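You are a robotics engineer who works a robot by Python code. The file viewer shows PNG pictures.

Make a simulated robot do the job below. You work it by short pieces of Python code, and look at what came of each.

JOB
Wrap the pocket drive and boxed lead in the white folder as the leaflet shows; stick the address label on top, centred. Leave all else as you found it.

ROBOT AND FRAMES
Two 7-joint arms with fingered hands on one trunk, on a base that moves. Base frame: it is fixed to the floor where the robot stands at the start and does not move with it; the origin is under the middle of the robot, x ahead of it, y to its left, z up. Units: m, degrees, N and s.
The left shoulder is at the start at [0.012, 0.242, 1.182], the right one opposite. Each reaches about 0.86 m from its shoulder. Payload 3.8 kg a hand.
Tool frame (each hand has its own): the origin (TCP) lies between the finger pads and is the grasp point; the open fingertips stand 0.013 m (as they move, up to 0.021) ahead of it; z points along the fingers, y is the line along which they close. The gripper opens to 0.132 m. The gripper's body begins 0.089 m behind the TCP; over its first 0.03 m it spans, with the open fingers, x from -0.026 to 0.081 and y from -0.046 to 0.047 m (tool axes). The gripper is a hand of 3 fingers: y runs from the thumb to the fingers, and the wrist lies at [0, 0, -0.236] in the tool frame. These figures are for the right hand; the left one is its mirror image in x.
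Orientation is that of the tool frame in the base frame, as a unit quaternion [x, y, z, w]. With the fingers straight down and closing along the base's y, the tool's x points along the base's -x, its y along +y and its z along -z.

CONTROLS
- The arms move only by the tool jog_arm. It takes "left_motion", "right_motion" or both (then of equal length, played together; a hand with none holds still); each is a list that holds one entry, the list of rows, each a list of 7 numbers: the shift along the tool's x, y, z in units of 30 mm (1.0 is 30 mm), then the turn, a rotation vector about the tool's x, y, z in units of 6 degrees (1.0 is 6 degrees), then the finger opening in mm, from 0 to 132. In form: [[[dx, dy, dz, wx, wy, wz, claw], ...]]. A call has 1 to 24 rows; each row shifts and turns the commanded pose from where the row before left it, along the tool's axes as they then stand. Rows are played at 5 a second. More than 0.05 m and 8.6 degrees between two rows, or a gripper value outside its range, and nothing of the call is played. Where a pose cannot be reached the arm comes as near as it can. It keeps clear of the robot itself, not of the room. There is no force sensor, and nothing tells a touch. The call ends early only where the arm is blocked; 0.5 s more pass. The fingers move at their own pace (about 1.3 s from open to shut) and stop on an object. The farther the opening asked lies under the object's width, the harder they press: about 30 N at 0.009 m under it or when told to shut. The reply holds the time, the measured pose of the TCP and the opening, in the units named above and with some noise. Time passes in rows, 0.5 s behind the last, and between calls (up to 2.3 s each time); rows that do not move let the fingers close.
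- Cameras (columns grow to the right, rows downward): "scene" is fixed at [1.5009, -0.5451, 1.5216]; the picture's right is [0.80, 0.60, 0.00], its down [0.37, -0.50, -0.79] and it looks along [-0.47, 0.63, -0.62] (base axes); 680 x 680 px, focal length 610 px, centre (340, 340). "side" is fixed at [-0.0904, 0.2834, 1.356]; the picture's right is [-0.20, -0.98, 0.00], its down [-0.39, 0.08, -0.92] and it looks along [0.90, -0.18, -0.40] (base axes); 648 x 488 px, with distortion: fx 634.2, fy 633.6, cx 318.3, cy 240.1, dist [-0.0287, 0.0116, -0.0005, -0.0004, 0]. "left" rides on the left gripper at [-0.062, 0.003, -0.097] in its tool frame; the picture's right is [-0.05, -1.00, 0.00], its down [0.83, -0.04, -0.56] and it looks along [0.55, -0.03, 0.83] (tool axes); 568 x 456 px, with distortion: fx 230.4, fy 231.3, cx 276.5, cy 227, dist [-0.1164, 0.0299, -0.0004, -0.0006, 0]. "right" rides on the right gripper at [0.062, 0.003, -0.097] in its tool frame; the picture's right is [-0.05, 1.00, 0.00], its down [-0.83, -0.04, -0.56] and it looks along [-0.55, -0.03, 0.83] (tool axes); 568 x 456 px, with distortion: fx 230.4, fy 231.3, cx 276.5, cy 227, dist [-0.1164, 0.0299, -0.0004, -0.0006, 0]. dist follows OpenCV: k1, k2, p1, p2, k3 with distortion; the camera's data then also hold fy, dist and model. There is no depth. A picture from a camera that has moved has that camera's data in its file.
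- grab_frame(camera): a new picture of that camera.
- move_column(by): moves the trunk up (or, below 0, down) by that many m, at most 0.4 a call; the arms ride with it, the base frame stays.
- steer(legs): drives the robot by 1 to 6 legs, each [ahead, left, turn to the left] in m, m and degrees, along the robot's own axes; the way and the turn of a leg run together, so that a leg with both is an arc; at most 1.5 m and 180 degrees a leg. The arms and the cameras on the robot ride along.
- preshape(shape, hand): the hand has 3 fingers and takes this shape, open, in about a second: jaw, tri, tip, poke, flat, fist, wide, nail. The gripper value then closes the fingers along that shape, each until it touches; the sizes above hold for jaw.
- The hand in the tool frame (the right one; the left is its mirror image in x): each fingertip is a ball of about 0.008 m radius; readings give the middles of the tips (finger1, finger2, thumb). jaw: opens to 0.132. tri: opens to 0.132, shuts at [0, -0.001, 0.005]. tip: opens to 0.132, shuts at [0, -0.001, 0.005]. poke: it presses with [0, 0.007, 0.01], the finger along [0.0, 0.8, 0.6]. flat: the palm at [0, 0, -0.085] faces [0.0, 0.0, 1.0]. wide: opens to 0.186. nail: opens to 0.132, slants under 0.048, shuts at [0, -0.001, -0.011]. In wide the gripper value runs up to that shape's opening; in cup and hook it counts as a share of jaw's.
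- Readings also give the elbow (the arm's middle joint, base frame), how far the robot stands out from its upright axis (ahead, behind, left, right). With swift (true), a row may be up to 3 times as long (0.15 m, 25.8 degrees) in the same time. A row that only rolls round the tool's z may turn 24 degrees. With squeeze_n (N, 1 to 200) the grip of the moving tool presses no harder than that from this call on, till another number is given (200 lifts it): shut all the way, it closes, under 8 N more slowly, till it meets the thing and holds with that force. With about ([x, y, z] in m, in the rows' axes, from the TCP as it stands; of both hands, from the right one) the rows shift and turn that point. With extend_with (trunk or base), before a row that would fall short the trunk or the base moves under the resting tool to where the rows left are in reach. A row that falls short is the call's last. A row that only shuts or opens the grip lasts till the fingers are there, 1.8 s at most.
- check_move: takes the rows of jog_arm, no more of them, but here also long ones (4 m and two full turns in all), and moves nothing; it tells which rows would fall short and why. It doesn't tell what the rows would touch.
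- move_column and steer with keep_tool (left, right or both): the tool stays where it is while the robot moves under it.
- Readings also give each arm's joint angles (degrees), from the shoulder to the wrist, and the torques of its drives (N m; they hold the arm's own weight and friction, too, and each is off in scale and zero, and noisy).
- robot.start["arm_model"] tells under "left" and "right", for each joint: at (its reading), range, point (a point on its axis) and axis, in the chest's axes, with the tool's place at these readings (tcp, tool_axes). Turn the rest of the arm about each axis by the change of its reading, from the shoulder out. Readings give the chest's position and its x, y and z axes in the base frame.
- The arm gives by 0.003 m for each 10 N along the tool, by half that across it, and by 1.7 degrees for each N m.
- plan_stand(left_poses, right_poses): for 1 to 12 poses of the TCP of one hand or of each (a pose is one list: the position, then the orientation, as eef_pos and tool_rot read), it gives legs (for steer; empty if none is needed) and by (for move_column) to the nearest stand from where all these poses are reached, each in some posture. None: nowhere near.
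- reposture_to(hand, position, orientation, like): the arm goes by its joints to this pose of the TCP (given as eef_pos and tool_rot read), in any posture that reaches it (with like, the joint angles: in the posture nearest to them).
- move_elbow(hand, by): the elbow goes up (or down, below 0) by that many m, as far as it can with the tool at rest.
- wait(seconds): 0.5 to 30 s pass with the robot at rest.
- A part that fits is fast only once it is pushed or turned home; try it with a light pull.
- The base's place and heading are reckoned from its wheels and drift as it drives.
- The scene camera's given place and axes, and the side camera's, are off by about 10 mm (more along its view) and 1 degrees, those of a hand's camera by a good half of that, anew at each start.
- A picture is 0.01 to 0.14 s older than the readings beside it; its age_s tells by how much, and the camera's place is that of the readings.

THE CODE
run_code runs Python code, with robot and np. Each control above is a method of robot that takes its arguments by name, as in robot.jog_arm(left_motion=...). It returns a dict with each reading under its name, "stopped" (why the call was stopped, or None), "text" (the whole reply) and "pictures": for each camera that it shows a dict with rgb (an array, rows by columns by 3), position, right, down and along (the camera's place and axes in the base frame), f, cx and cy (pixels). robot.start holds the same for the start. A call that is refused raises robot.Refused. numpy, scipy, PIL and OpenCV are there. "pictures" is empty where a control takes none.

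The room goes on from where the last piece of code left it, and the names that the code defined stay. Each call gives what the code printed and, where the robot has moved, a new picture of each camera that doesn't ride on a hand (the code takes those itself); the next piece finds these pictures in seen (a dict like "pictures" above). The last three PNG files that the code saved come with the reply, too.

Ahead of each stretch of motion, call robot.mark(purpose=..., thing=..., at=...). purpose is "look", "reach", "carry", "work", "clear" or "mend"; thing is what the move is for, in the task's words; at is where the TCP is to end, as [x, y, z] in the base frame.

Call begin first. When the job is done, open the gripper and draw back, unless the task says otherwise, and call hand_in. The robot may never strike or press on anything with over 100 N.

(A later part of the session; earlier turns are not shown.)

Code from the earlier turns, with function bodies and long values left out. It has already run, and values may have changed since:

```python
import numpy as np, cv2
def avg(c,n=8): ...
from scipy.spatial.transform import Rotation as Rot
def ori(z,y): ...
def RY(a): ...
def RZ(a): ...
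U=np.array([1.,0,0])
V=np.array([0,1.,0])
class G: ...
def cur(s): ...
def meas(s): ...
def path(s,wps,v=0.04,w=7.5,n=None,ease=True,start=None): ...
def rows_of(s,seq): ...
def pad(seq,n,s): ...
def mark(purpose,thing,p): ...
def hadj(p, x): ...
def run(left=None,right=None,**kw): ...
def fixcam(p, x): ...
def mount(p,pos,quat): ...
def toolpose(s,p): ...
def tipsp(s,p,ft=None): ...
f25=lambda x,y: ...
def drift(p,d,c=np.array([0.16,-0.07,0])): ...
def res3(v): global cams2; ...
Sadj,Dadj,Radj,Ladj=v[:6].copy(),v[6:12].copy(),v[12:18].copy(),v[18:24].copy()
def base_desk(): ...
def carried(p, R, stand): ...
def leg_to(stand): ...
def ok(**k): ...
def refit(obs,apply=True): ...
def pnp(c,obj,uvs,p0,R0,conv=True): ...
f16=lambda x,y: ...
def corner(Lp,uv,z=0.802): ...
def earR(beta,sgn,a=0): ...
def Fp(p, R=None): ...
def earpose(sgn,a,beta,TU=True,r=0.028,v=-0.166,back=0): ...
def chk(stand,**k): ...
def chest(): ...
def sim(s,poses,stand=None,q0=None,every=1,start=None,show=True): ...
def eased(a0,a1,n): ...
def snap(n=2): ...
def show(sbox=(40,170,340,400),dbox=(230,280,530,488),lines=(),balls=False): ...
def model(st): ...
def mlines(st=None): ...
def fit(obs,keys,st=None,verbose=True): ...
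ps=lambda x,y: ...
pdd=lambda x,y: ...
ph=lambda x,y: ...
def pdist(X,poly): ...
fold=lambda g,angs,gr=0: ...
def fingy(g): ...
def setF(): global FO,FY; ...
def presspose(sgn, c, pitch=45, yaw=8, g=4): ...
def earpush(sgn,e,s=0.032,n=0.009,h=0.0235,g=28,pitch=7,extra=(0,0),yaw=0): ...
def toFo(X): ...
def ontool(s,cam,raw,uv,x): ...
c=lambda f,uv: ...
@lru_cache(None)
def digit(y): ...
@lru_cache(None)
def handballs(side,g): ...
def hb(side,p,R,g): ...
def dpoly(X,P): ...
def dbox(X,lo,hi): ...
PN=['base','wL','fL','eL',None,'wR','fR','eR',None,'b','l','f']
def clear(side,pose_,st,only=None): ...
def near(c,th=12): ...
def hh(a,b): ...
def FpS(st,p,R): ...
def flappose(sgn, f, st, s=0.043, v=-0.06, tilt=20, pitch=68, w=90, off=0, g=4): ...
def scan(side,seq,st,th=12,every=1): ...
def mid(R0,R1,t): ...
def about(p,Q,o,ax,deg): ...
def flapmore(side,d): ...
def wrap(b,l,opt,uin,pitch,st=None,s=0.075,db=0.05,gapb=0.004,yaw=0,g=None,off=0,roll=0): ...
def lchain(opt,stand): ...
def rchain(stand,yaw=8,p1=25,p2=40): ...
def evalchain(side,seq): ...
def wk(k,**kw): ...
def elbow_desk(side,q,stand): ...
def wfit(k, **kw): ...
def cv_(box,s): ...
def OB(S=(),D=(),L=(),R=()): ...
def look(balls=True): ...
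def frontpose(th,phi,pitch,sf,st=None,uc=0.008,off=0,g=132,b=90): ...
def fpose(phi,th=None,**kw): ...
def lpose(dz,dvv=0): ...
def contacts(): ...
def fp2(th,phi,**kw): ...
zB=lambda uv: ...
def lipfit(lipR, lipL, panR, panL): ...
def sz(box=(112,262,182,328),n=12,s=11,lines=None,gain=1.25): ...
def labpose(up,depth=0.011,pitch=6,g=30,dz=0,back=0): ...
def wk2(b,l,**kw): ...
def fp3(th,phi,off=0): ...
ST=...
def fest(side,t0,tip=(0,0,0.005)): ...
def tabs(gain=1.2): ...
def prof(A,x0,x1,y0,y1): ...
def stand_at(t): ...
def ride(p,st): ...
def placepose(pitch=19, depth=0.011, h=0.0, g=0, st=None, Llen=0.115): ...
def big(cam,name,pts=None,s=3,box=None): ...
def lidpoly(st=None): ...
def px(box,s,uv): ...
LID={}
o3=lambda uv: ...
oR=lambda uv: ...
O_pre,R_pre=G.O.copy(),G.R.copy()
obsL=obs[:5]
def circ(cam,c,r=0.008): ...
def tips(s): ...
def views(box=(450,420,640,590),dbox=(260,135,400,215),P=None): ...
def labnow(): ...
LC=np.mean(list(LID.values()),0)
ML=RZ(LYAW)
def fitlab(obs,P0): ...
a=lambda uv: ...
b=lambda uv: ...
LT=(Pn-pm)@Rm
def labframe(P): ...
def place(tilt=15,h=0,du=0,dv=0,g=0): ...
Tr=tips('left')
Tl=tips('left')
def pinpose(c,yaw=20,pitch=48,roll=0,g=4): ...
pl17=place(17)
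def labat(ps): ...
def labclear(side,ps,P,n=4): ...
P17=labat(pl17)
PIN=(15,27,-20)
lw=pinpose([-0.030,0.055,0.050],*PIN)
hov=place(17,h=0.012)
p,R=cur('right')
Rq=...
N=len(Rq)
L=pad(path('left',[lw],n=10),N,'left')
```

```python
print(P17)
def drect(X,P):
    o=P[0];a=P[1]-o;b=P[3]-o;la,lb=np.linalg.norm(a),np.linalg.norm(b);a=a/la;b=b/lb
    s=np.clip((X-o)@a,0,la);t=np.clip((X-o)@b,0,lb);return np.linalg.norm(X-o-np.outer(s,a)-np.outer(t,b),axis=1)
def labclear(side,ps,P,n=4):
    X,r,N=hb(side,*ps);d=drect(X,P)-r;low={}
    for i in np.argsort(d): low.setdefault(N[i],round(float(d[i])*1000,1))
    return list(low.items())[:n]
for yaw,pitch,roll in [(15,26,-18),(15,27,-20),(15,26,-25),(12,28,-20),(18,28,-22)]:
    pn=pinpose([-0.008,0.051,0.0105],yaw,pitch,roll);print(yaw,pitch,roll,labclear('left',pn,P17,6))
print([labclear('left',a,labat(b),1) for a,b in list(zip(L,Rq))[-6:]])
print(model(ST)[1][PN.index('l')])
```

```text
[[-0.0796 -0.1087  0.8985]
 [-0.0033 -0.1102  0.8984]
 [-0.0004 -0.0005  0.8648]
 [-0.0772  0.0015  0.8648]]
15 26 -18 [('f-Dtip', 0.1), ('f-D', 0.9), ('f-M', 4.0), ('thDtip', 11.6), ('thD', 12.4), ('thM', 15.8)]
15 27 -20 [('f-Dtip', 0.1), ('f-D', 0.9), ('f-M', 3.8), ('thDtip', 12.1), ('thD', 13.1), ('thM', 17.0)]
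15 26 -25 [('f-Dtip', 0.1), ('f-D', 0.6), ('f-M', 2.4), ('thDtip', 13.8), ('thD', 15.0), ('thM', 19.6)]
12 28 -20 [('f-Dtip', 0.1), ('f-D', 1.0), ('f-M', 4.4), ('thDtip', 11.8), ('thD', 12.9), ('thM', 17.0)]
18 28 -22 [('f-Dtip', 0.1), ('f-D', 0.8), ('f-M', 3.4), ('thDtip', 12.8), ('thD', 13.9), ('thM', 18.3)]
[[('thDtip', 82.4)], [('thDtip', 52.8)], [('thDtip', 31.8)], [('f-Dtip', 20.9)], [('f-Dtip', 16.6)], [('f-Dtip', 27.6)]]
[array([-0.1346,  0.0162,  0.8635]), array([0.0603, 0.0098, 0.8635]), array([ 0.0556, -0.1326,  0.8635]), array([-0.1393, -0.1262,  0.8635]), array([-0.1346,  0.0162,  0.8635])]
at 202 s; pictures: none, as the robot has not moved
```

```python
lw=pinpose([-0.040,0.060,0.055],*PIN)
L=pad(path('left',[lw],n=12),N,'left')
print([labclear('left',a,labat(b),1) for a,b in list(zip(L,Rq))[-5:]])
mark('carry','address label',hov[0])
run(left=L,right=Rq,squeeze_n=7);snap(4);print(G.last['right_fingertips'])
def target(): return np.array([LC+ML@[x*0.03825,y*0.0575,0] for x,y in [(-1,-1),(1,-1),(1,1),(-1,1)]])
LIDP=np.array([LID[k] for k in ['fL','fR','bR','bL']])
SBX=(130,215,290,375);DBX=(270,240,430,400)
def v3(P=None):
    P=[labnow(),LIDP] if P is None else P
    big(G.Lc,'l.png',P,s=3);big(G.Sc,'s.png',P,s=9,box=SBX);big(G.Dc,'d.png',P,s=9,box=DBX)
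v3()
```

```text
[[('thDtip', 64.2)], [('thDtip', 43.5)], [('f-Dtip', 32.6)], [('f-Dtip', 26.1)], [('f-Dtip', 33.9)]]
left at [-0.0737  0.0006  0.9347] err mm [ 1.5  1.2 -0.5] deg [ 0.3 -0.   0.1] gap 0.0038 q [69.7, 60.0, -77.6, 71.1, -19.2, 41.8, -160.7] tq [14.89, 5.97, 7.38, -0.11, 0.59, -0.24, -0.08]
right at [-0.0408 -0.0996  0.9065] err mm [-0.6  2.8 -1.5] deg [0.2 0.1 0.1] gap 0.0 q [48.8, 0.5, -63.0, 91.7, -28.1, -86.3, -105.7] tq [12.04, -2.79, 2.36, 4.91, -0.6, 0.15, 0.03]
[[0.0117, 0.0056, 0.0048], [-0.0118, 0.008, 0.0052], [0.0001, -0.0063, 0.0037]]
at 208 s; pictures: scene, side, l.png, s.png, d.png
```

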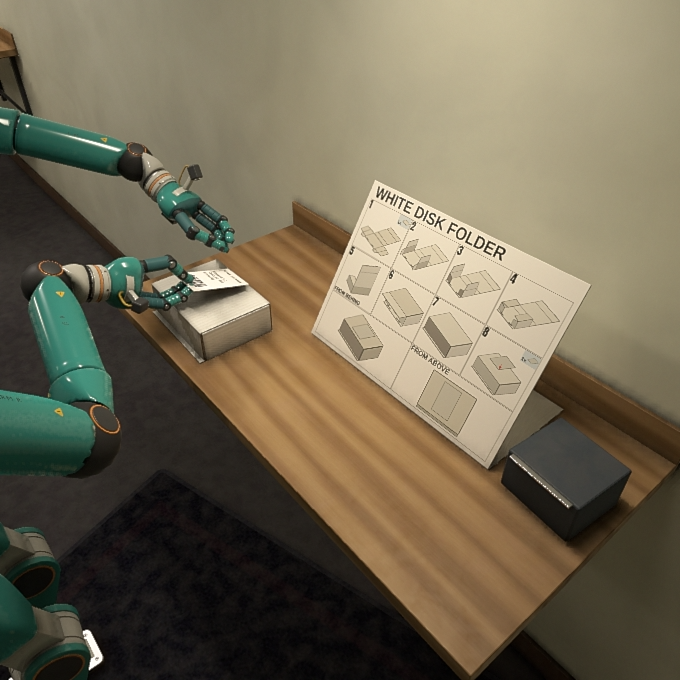

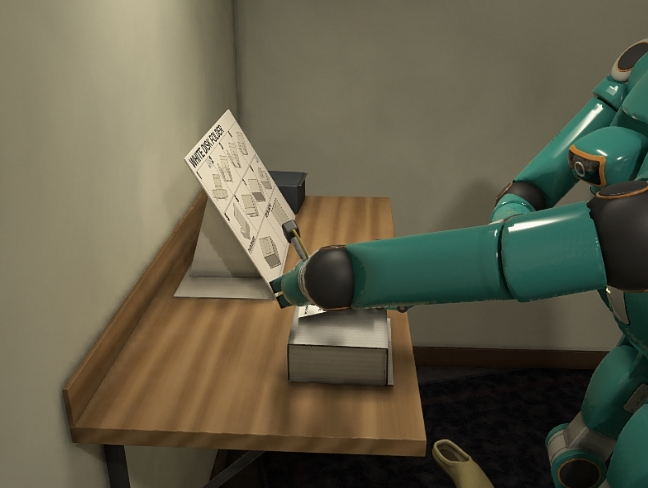

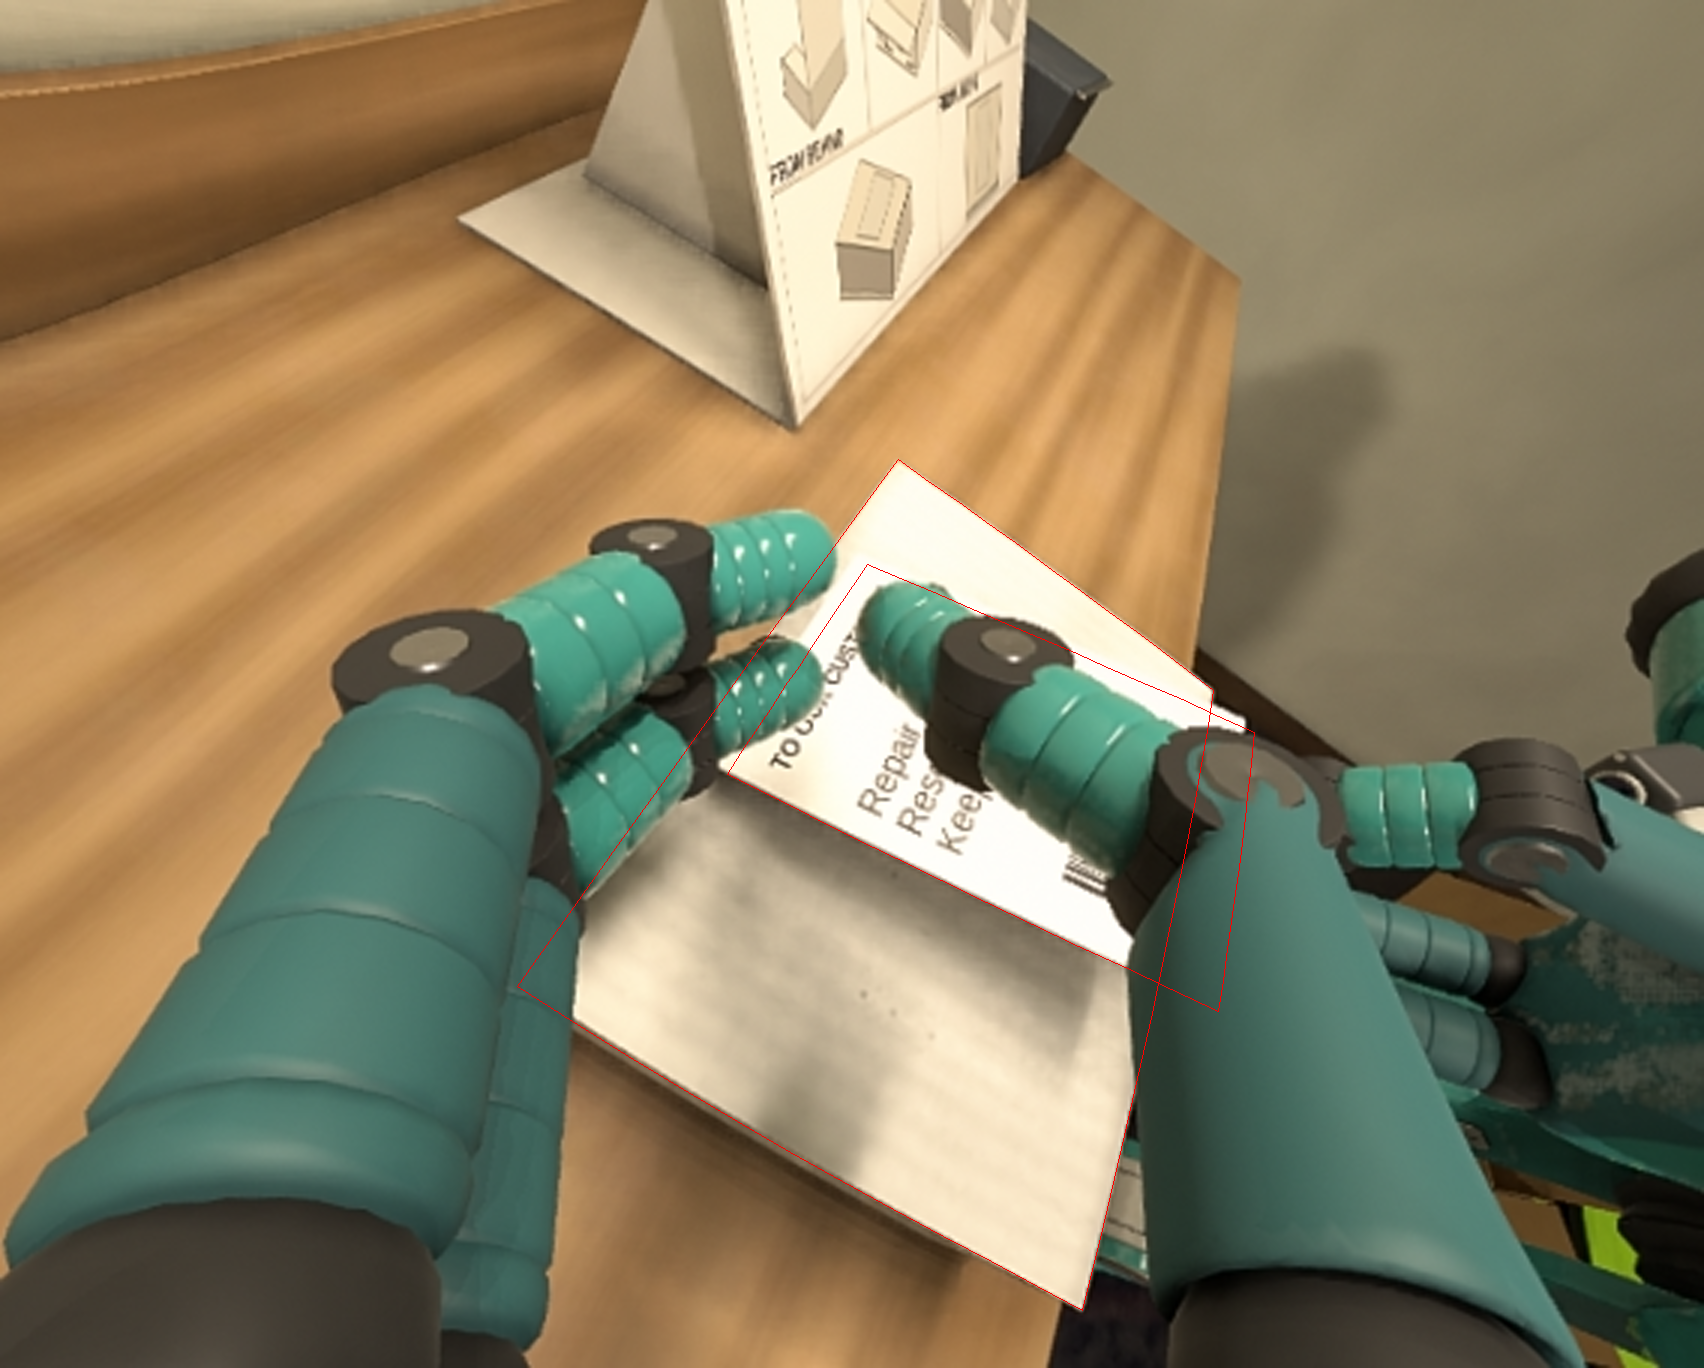

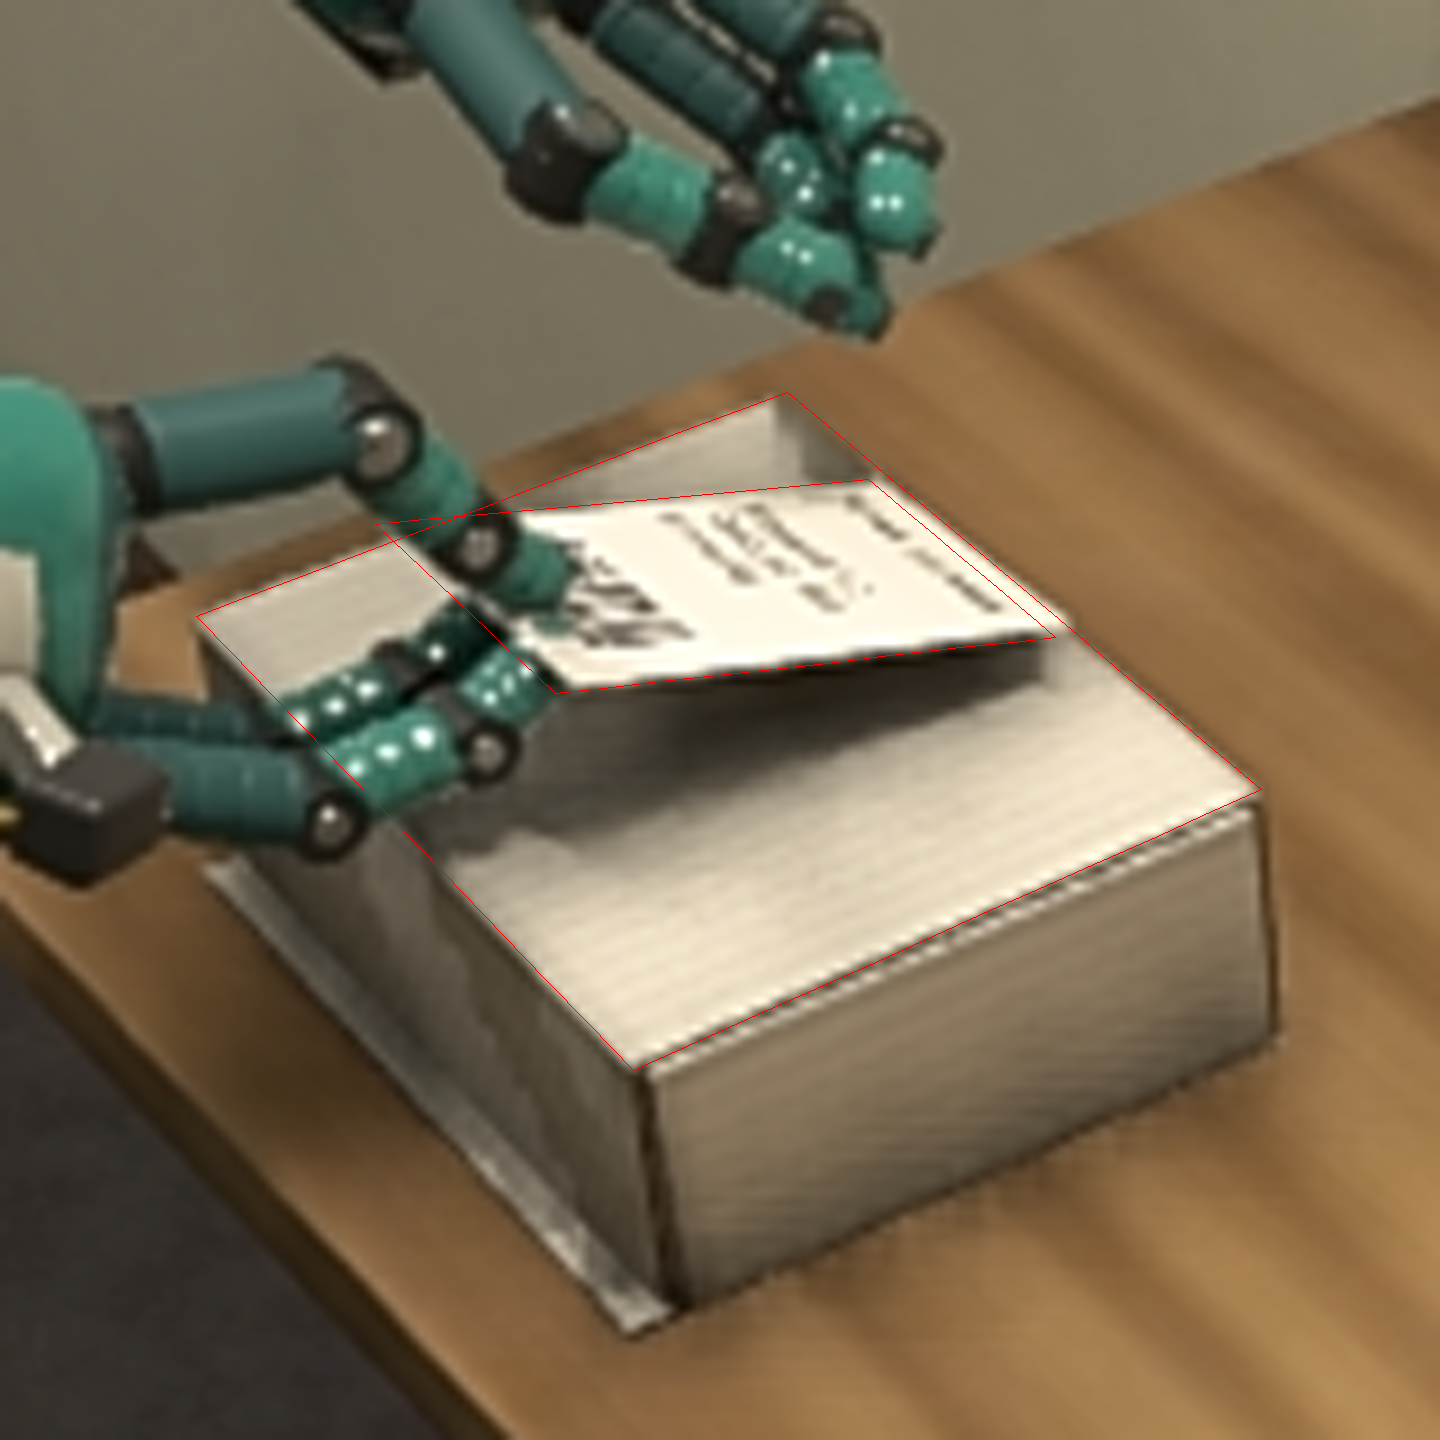

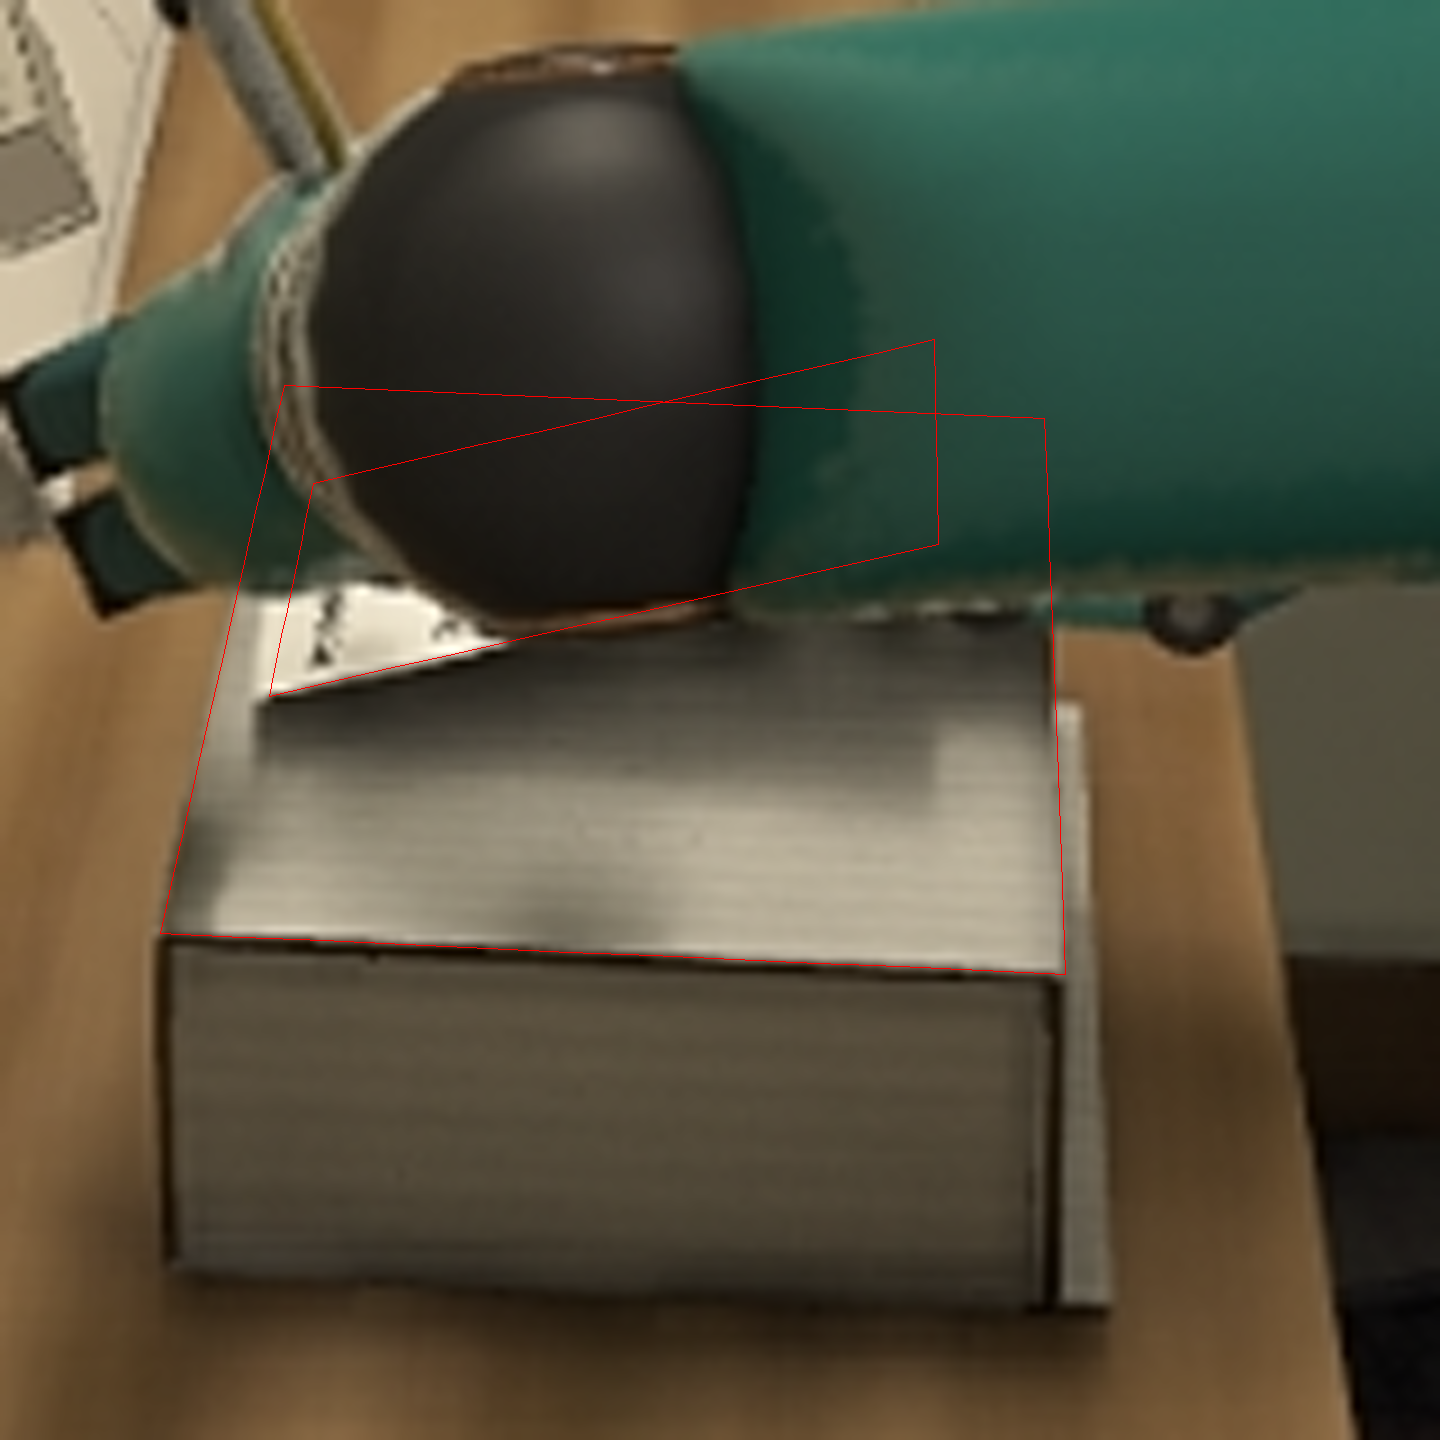

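```python
Lh=hadj(avg('left',10),Ladj)
im=np.clip((np.array(Lh['rgb'],float)-170)*3,0,255)
c2=dict(Lh);c2['rgb']=im
big(c2,'l.png',None,s=8,box=(220,150,430,340))
big(G.Rc,'r.png',[labnow(),LIDP],s=3)
big(G.Sc,'s.png',None,s=16,box=(170,255,260,310))
```

```text
at 208 s; pictures: l.png, r.png, s.png
```

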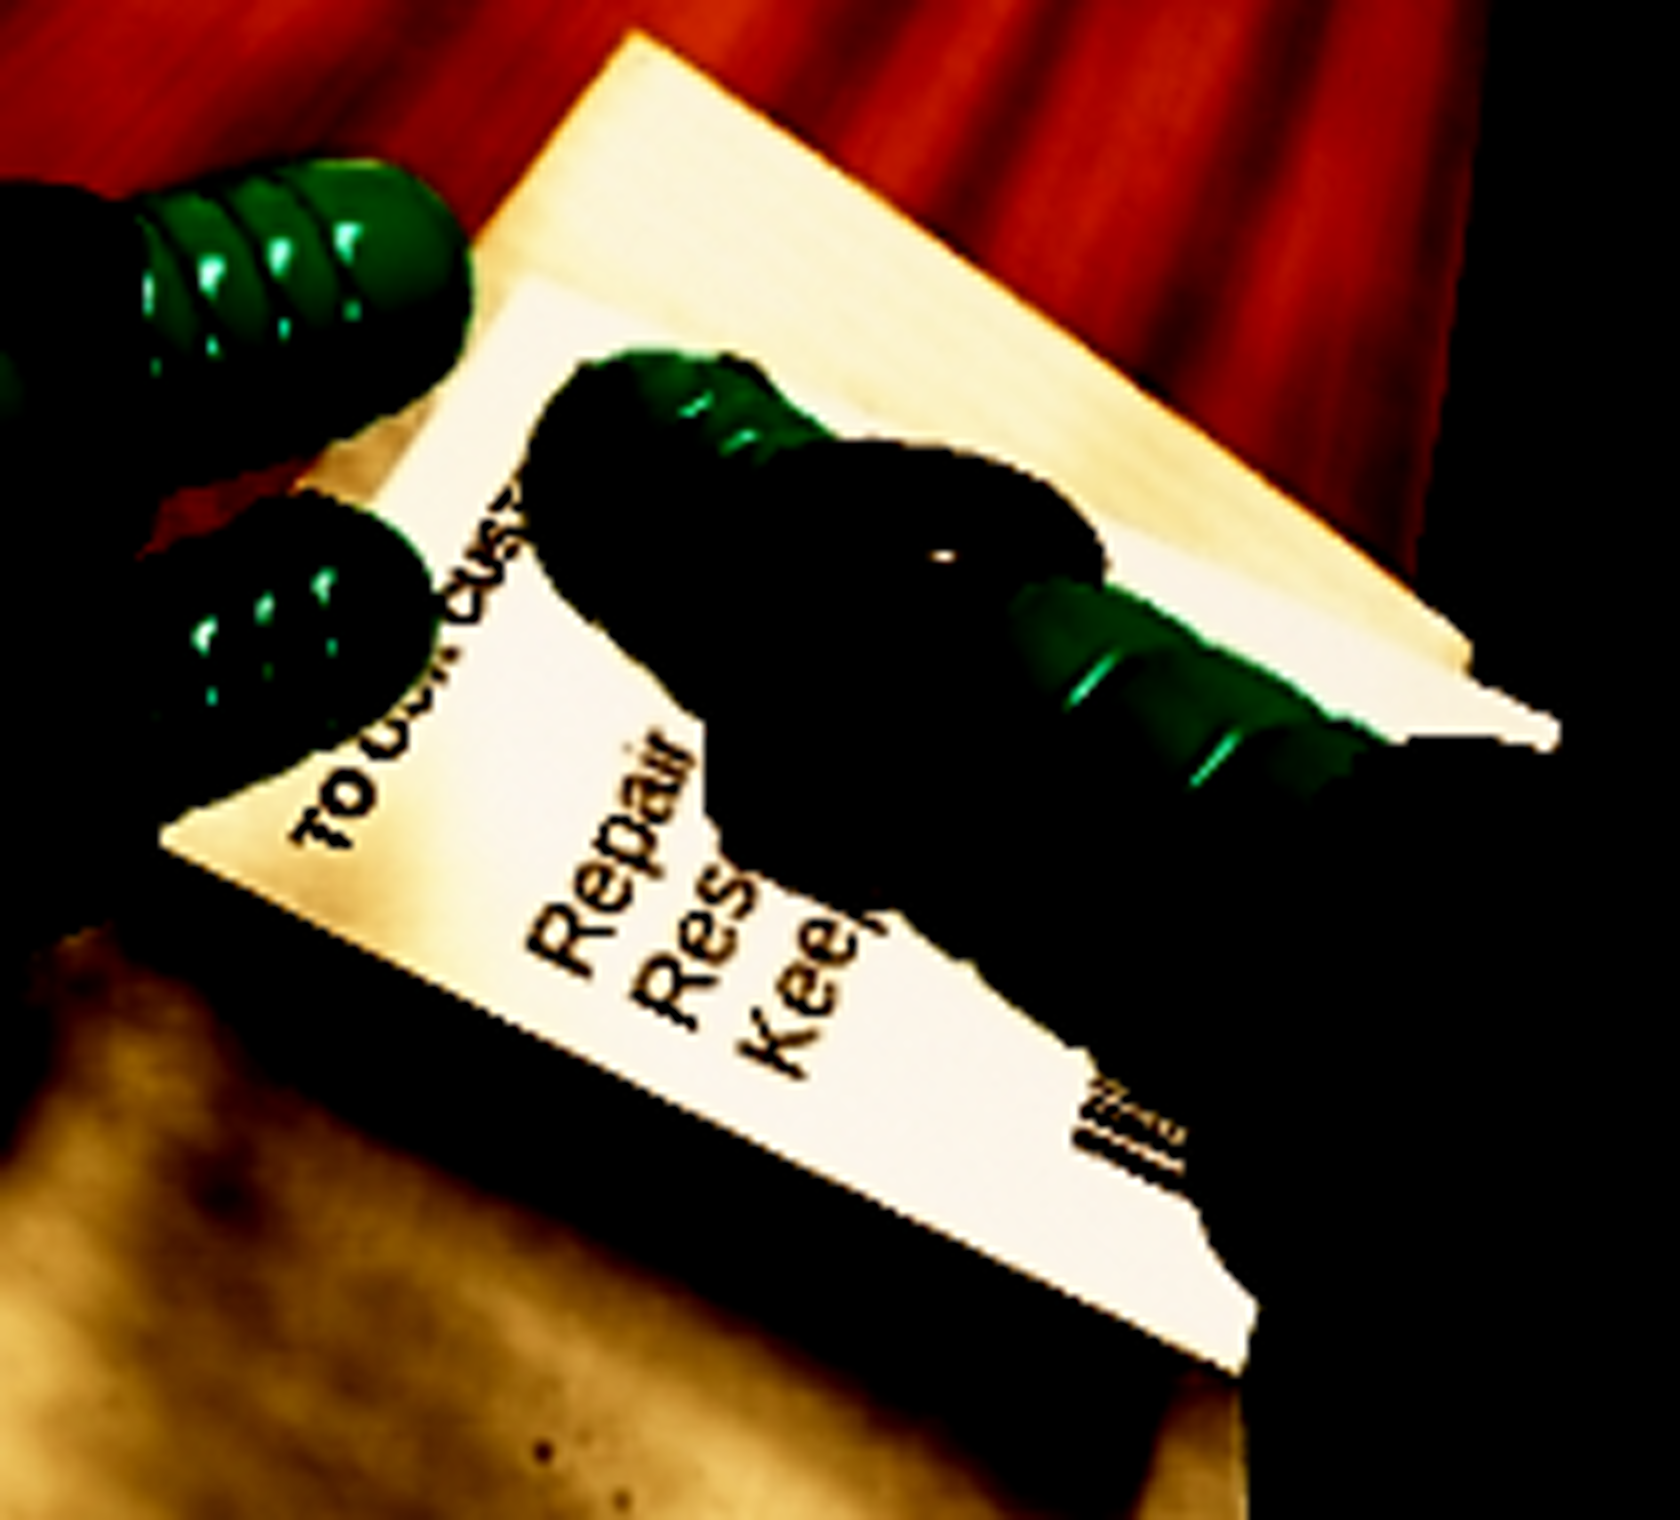

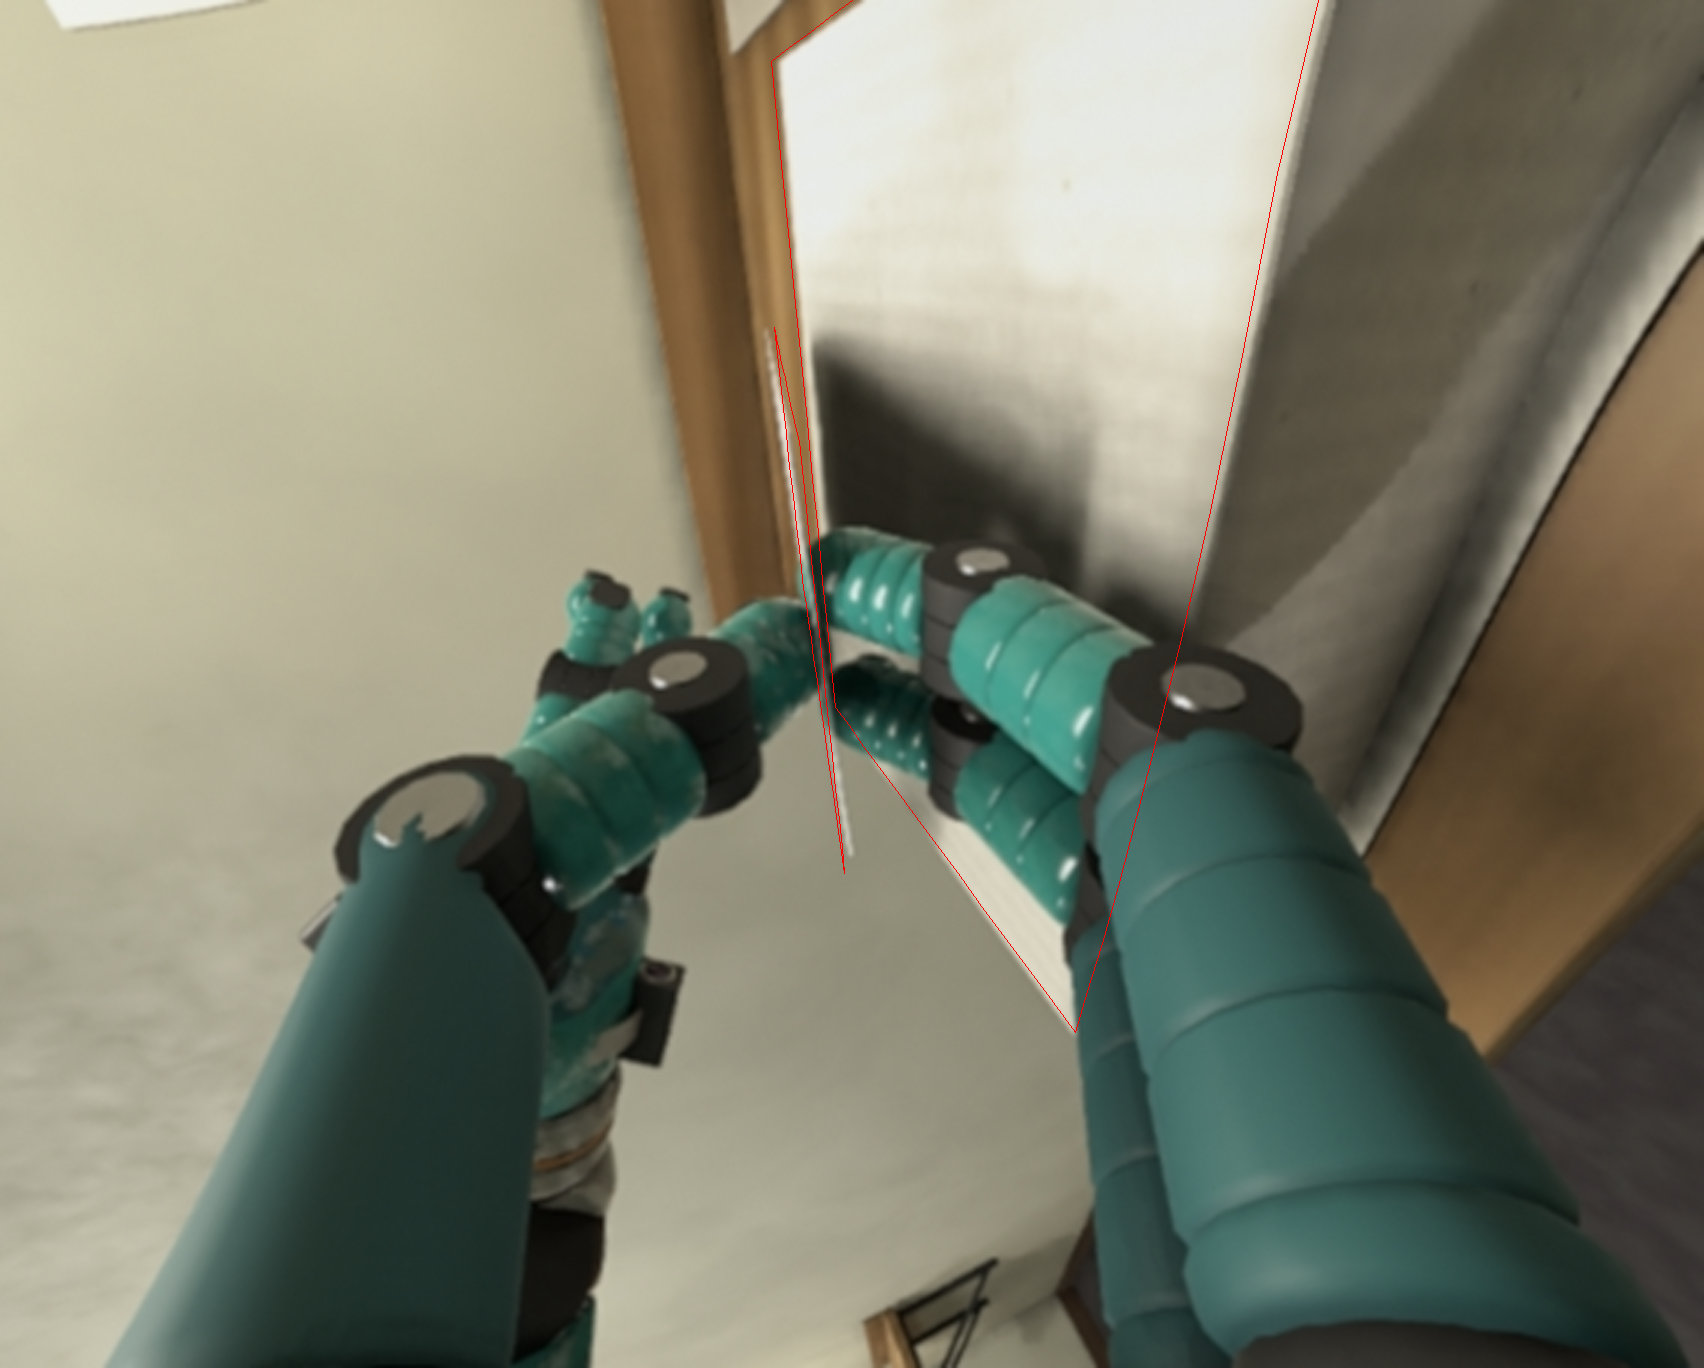

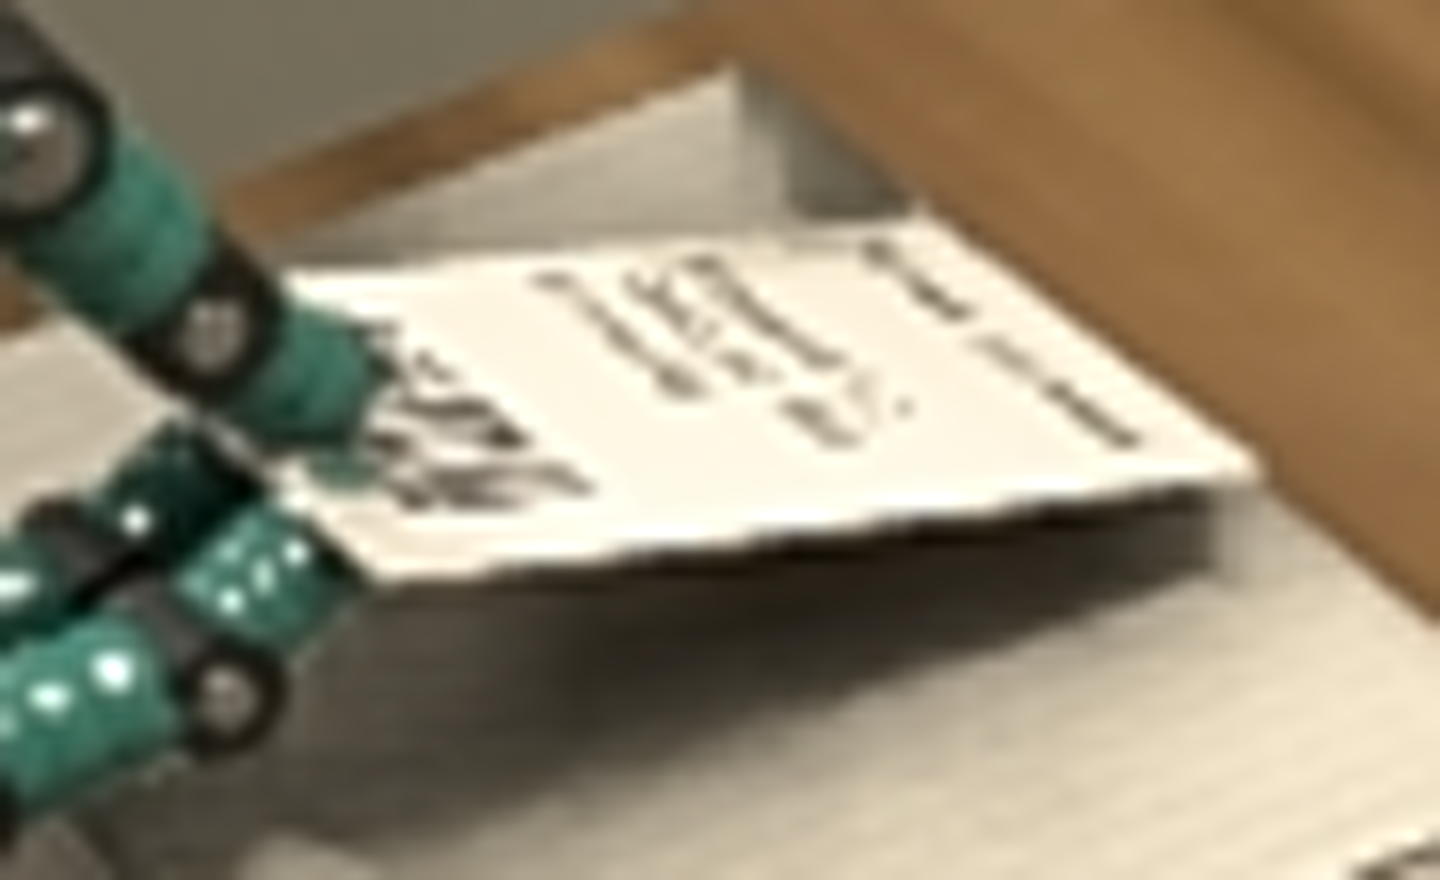

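```python
a=lambda uv:px((170,255),16,uv);b=lambda uv:px((220,150),8,uv);d_=lambda uv:px(DBX[:2],9,uv)
Pn=fitlab([(G.Sc,1,a((378,586))),(G.Sc,2,a((1262,468))),(G.Sc,3,a((925,213))),(Lh,3,b((152,842))),(Lh,2,b((532,272))),(Lh,1,b((1564,718))),(G.Dc,3,d_((252,701))),(G.Rc,0,o3((852,858))),(G.Rc,2,o3((767,326)))],labnow())
print(np.round((Pn-LC)@ML*1000,1))
pm,Rm=meas('right')[:2];LT=(Pn-pm)@Rm;print(LT)
far,A=labframe(Pn);print(Rot.from_matrix(ML.T@A).as_euler('ZXY',degrees=True))
for t in (17,18): print(t,np.round(place(t)[0],4),near(clear('right',place(t),ST),20))
print(cur('right')[0],pm)
```

```text
shift mm [ 0.9  2.9 -0.5] rot [ 0.6 -1.9  0.9] rms 0.43
[[-37.6 -47.7  41.9]
 [ 38.7 -46.   44.1]
 [ 38.   64.1  12. ]
 [-38.8  62.9   9.6]]
[[-0.038   0.0025 -0.0045]
 [ 0.0383 -0.0017 -0.0044]
 [ 0.0382 -0.0126  0.1098]
 [-0.0385 -0.0085  0.1102]]
[  0.469  -16.251   -1.8373]
17 [-0.0415 -0.1052  0.8971] {'l': (4.4, 'f+M'), 'f': (4.4, 'f+M')}
18 [-0.0415 -0.1046  0.8989] {'l': (6.7, 'f+M'), 'f': (6.7, 'f+M')}
[-0.0403 -0.1024  0.908 ] [-0.0408 -0.0996  0.9065]
at 208 s; pictures: none, as the robot has not moved
```

```python
er=meas('right')[0]-cur('right')[0]
t=place(17,h=0.0008);t=(t[0]-np.array([er[0],er[1],0])*0.7,t[1],0)
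ph=pinpose([-0.008,0.0505,0.0105+0.006],*PIN)
Rq=path('right',[t],n=6)
L=path('left',[pinpose([-0.014,0.052,0.030],*PIN),ph],n=6)
print([hh(a,b)[0] for a,b in zip(L,Rq)],[labclear('left',a,labat(b),1) for a,b in zip(L,Rq)])
mark('carry','address label',t[0])
run(left=L,right=Rq);snap(6);print(G.last['right_fingertips'])
print(np.round((labnow()-LC)@ML*1000,1),np.round((tips('left')-LC)@ML*1000,1))
v3([labnow(),LIDP,target()])
```

```text
[62, 56, 48, 42, 38, 36] [[('f-Dtip', 32.1)], [('f-Dtip', 28.1)], [('f-Dtip', 21.8)], [('f-Dtip', 15.1)], [('f-Dtip', 9.4)], [('f-Dtip', 5.5)]]
left at [-0.042  -0.0106  0.8978] err mm [1.4 0.3 1.1] deg [ 0.3 -0.  -0. ] gap 0.0038 q [65.8, 55.6, -75.2, 71.8, -23.1, 37.3, -160.6] tq [15.18, 6.28, 7.39, 0.54, 0.54, -0.3, -0.13]
right at [-0.0396 -0.1047  0.8987] err mm [1.5 2.4 0.8] deg [-0.  -0.1 -0. ] gap 0.0 q [47.5, 0.0, -63.1, 91.5, -28.8, -86.4, -103.8] tq [11.81, -3.1, 2.29, 4.96, -0.56, 0.15, -0.04]
[[0.0117, 0.0056, 0.0048], [-0.0119, 0.007, 0.0053], [-0.0008, -0.0069, 0.0038]]
[[-36.3 -52.2  35.3]
 [ 40.1 -51.8  35.2]
 [ 40.4  57.9   1.6]
 [-36.5  58.    1.5]] [[ 1.3 60.8 38.4]
 [-6.5 50.9 17.6]
 [ 4.8 37.6 33.8]]
at 210 s; pictures: scene, side, l.png, s.png, d.png
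```

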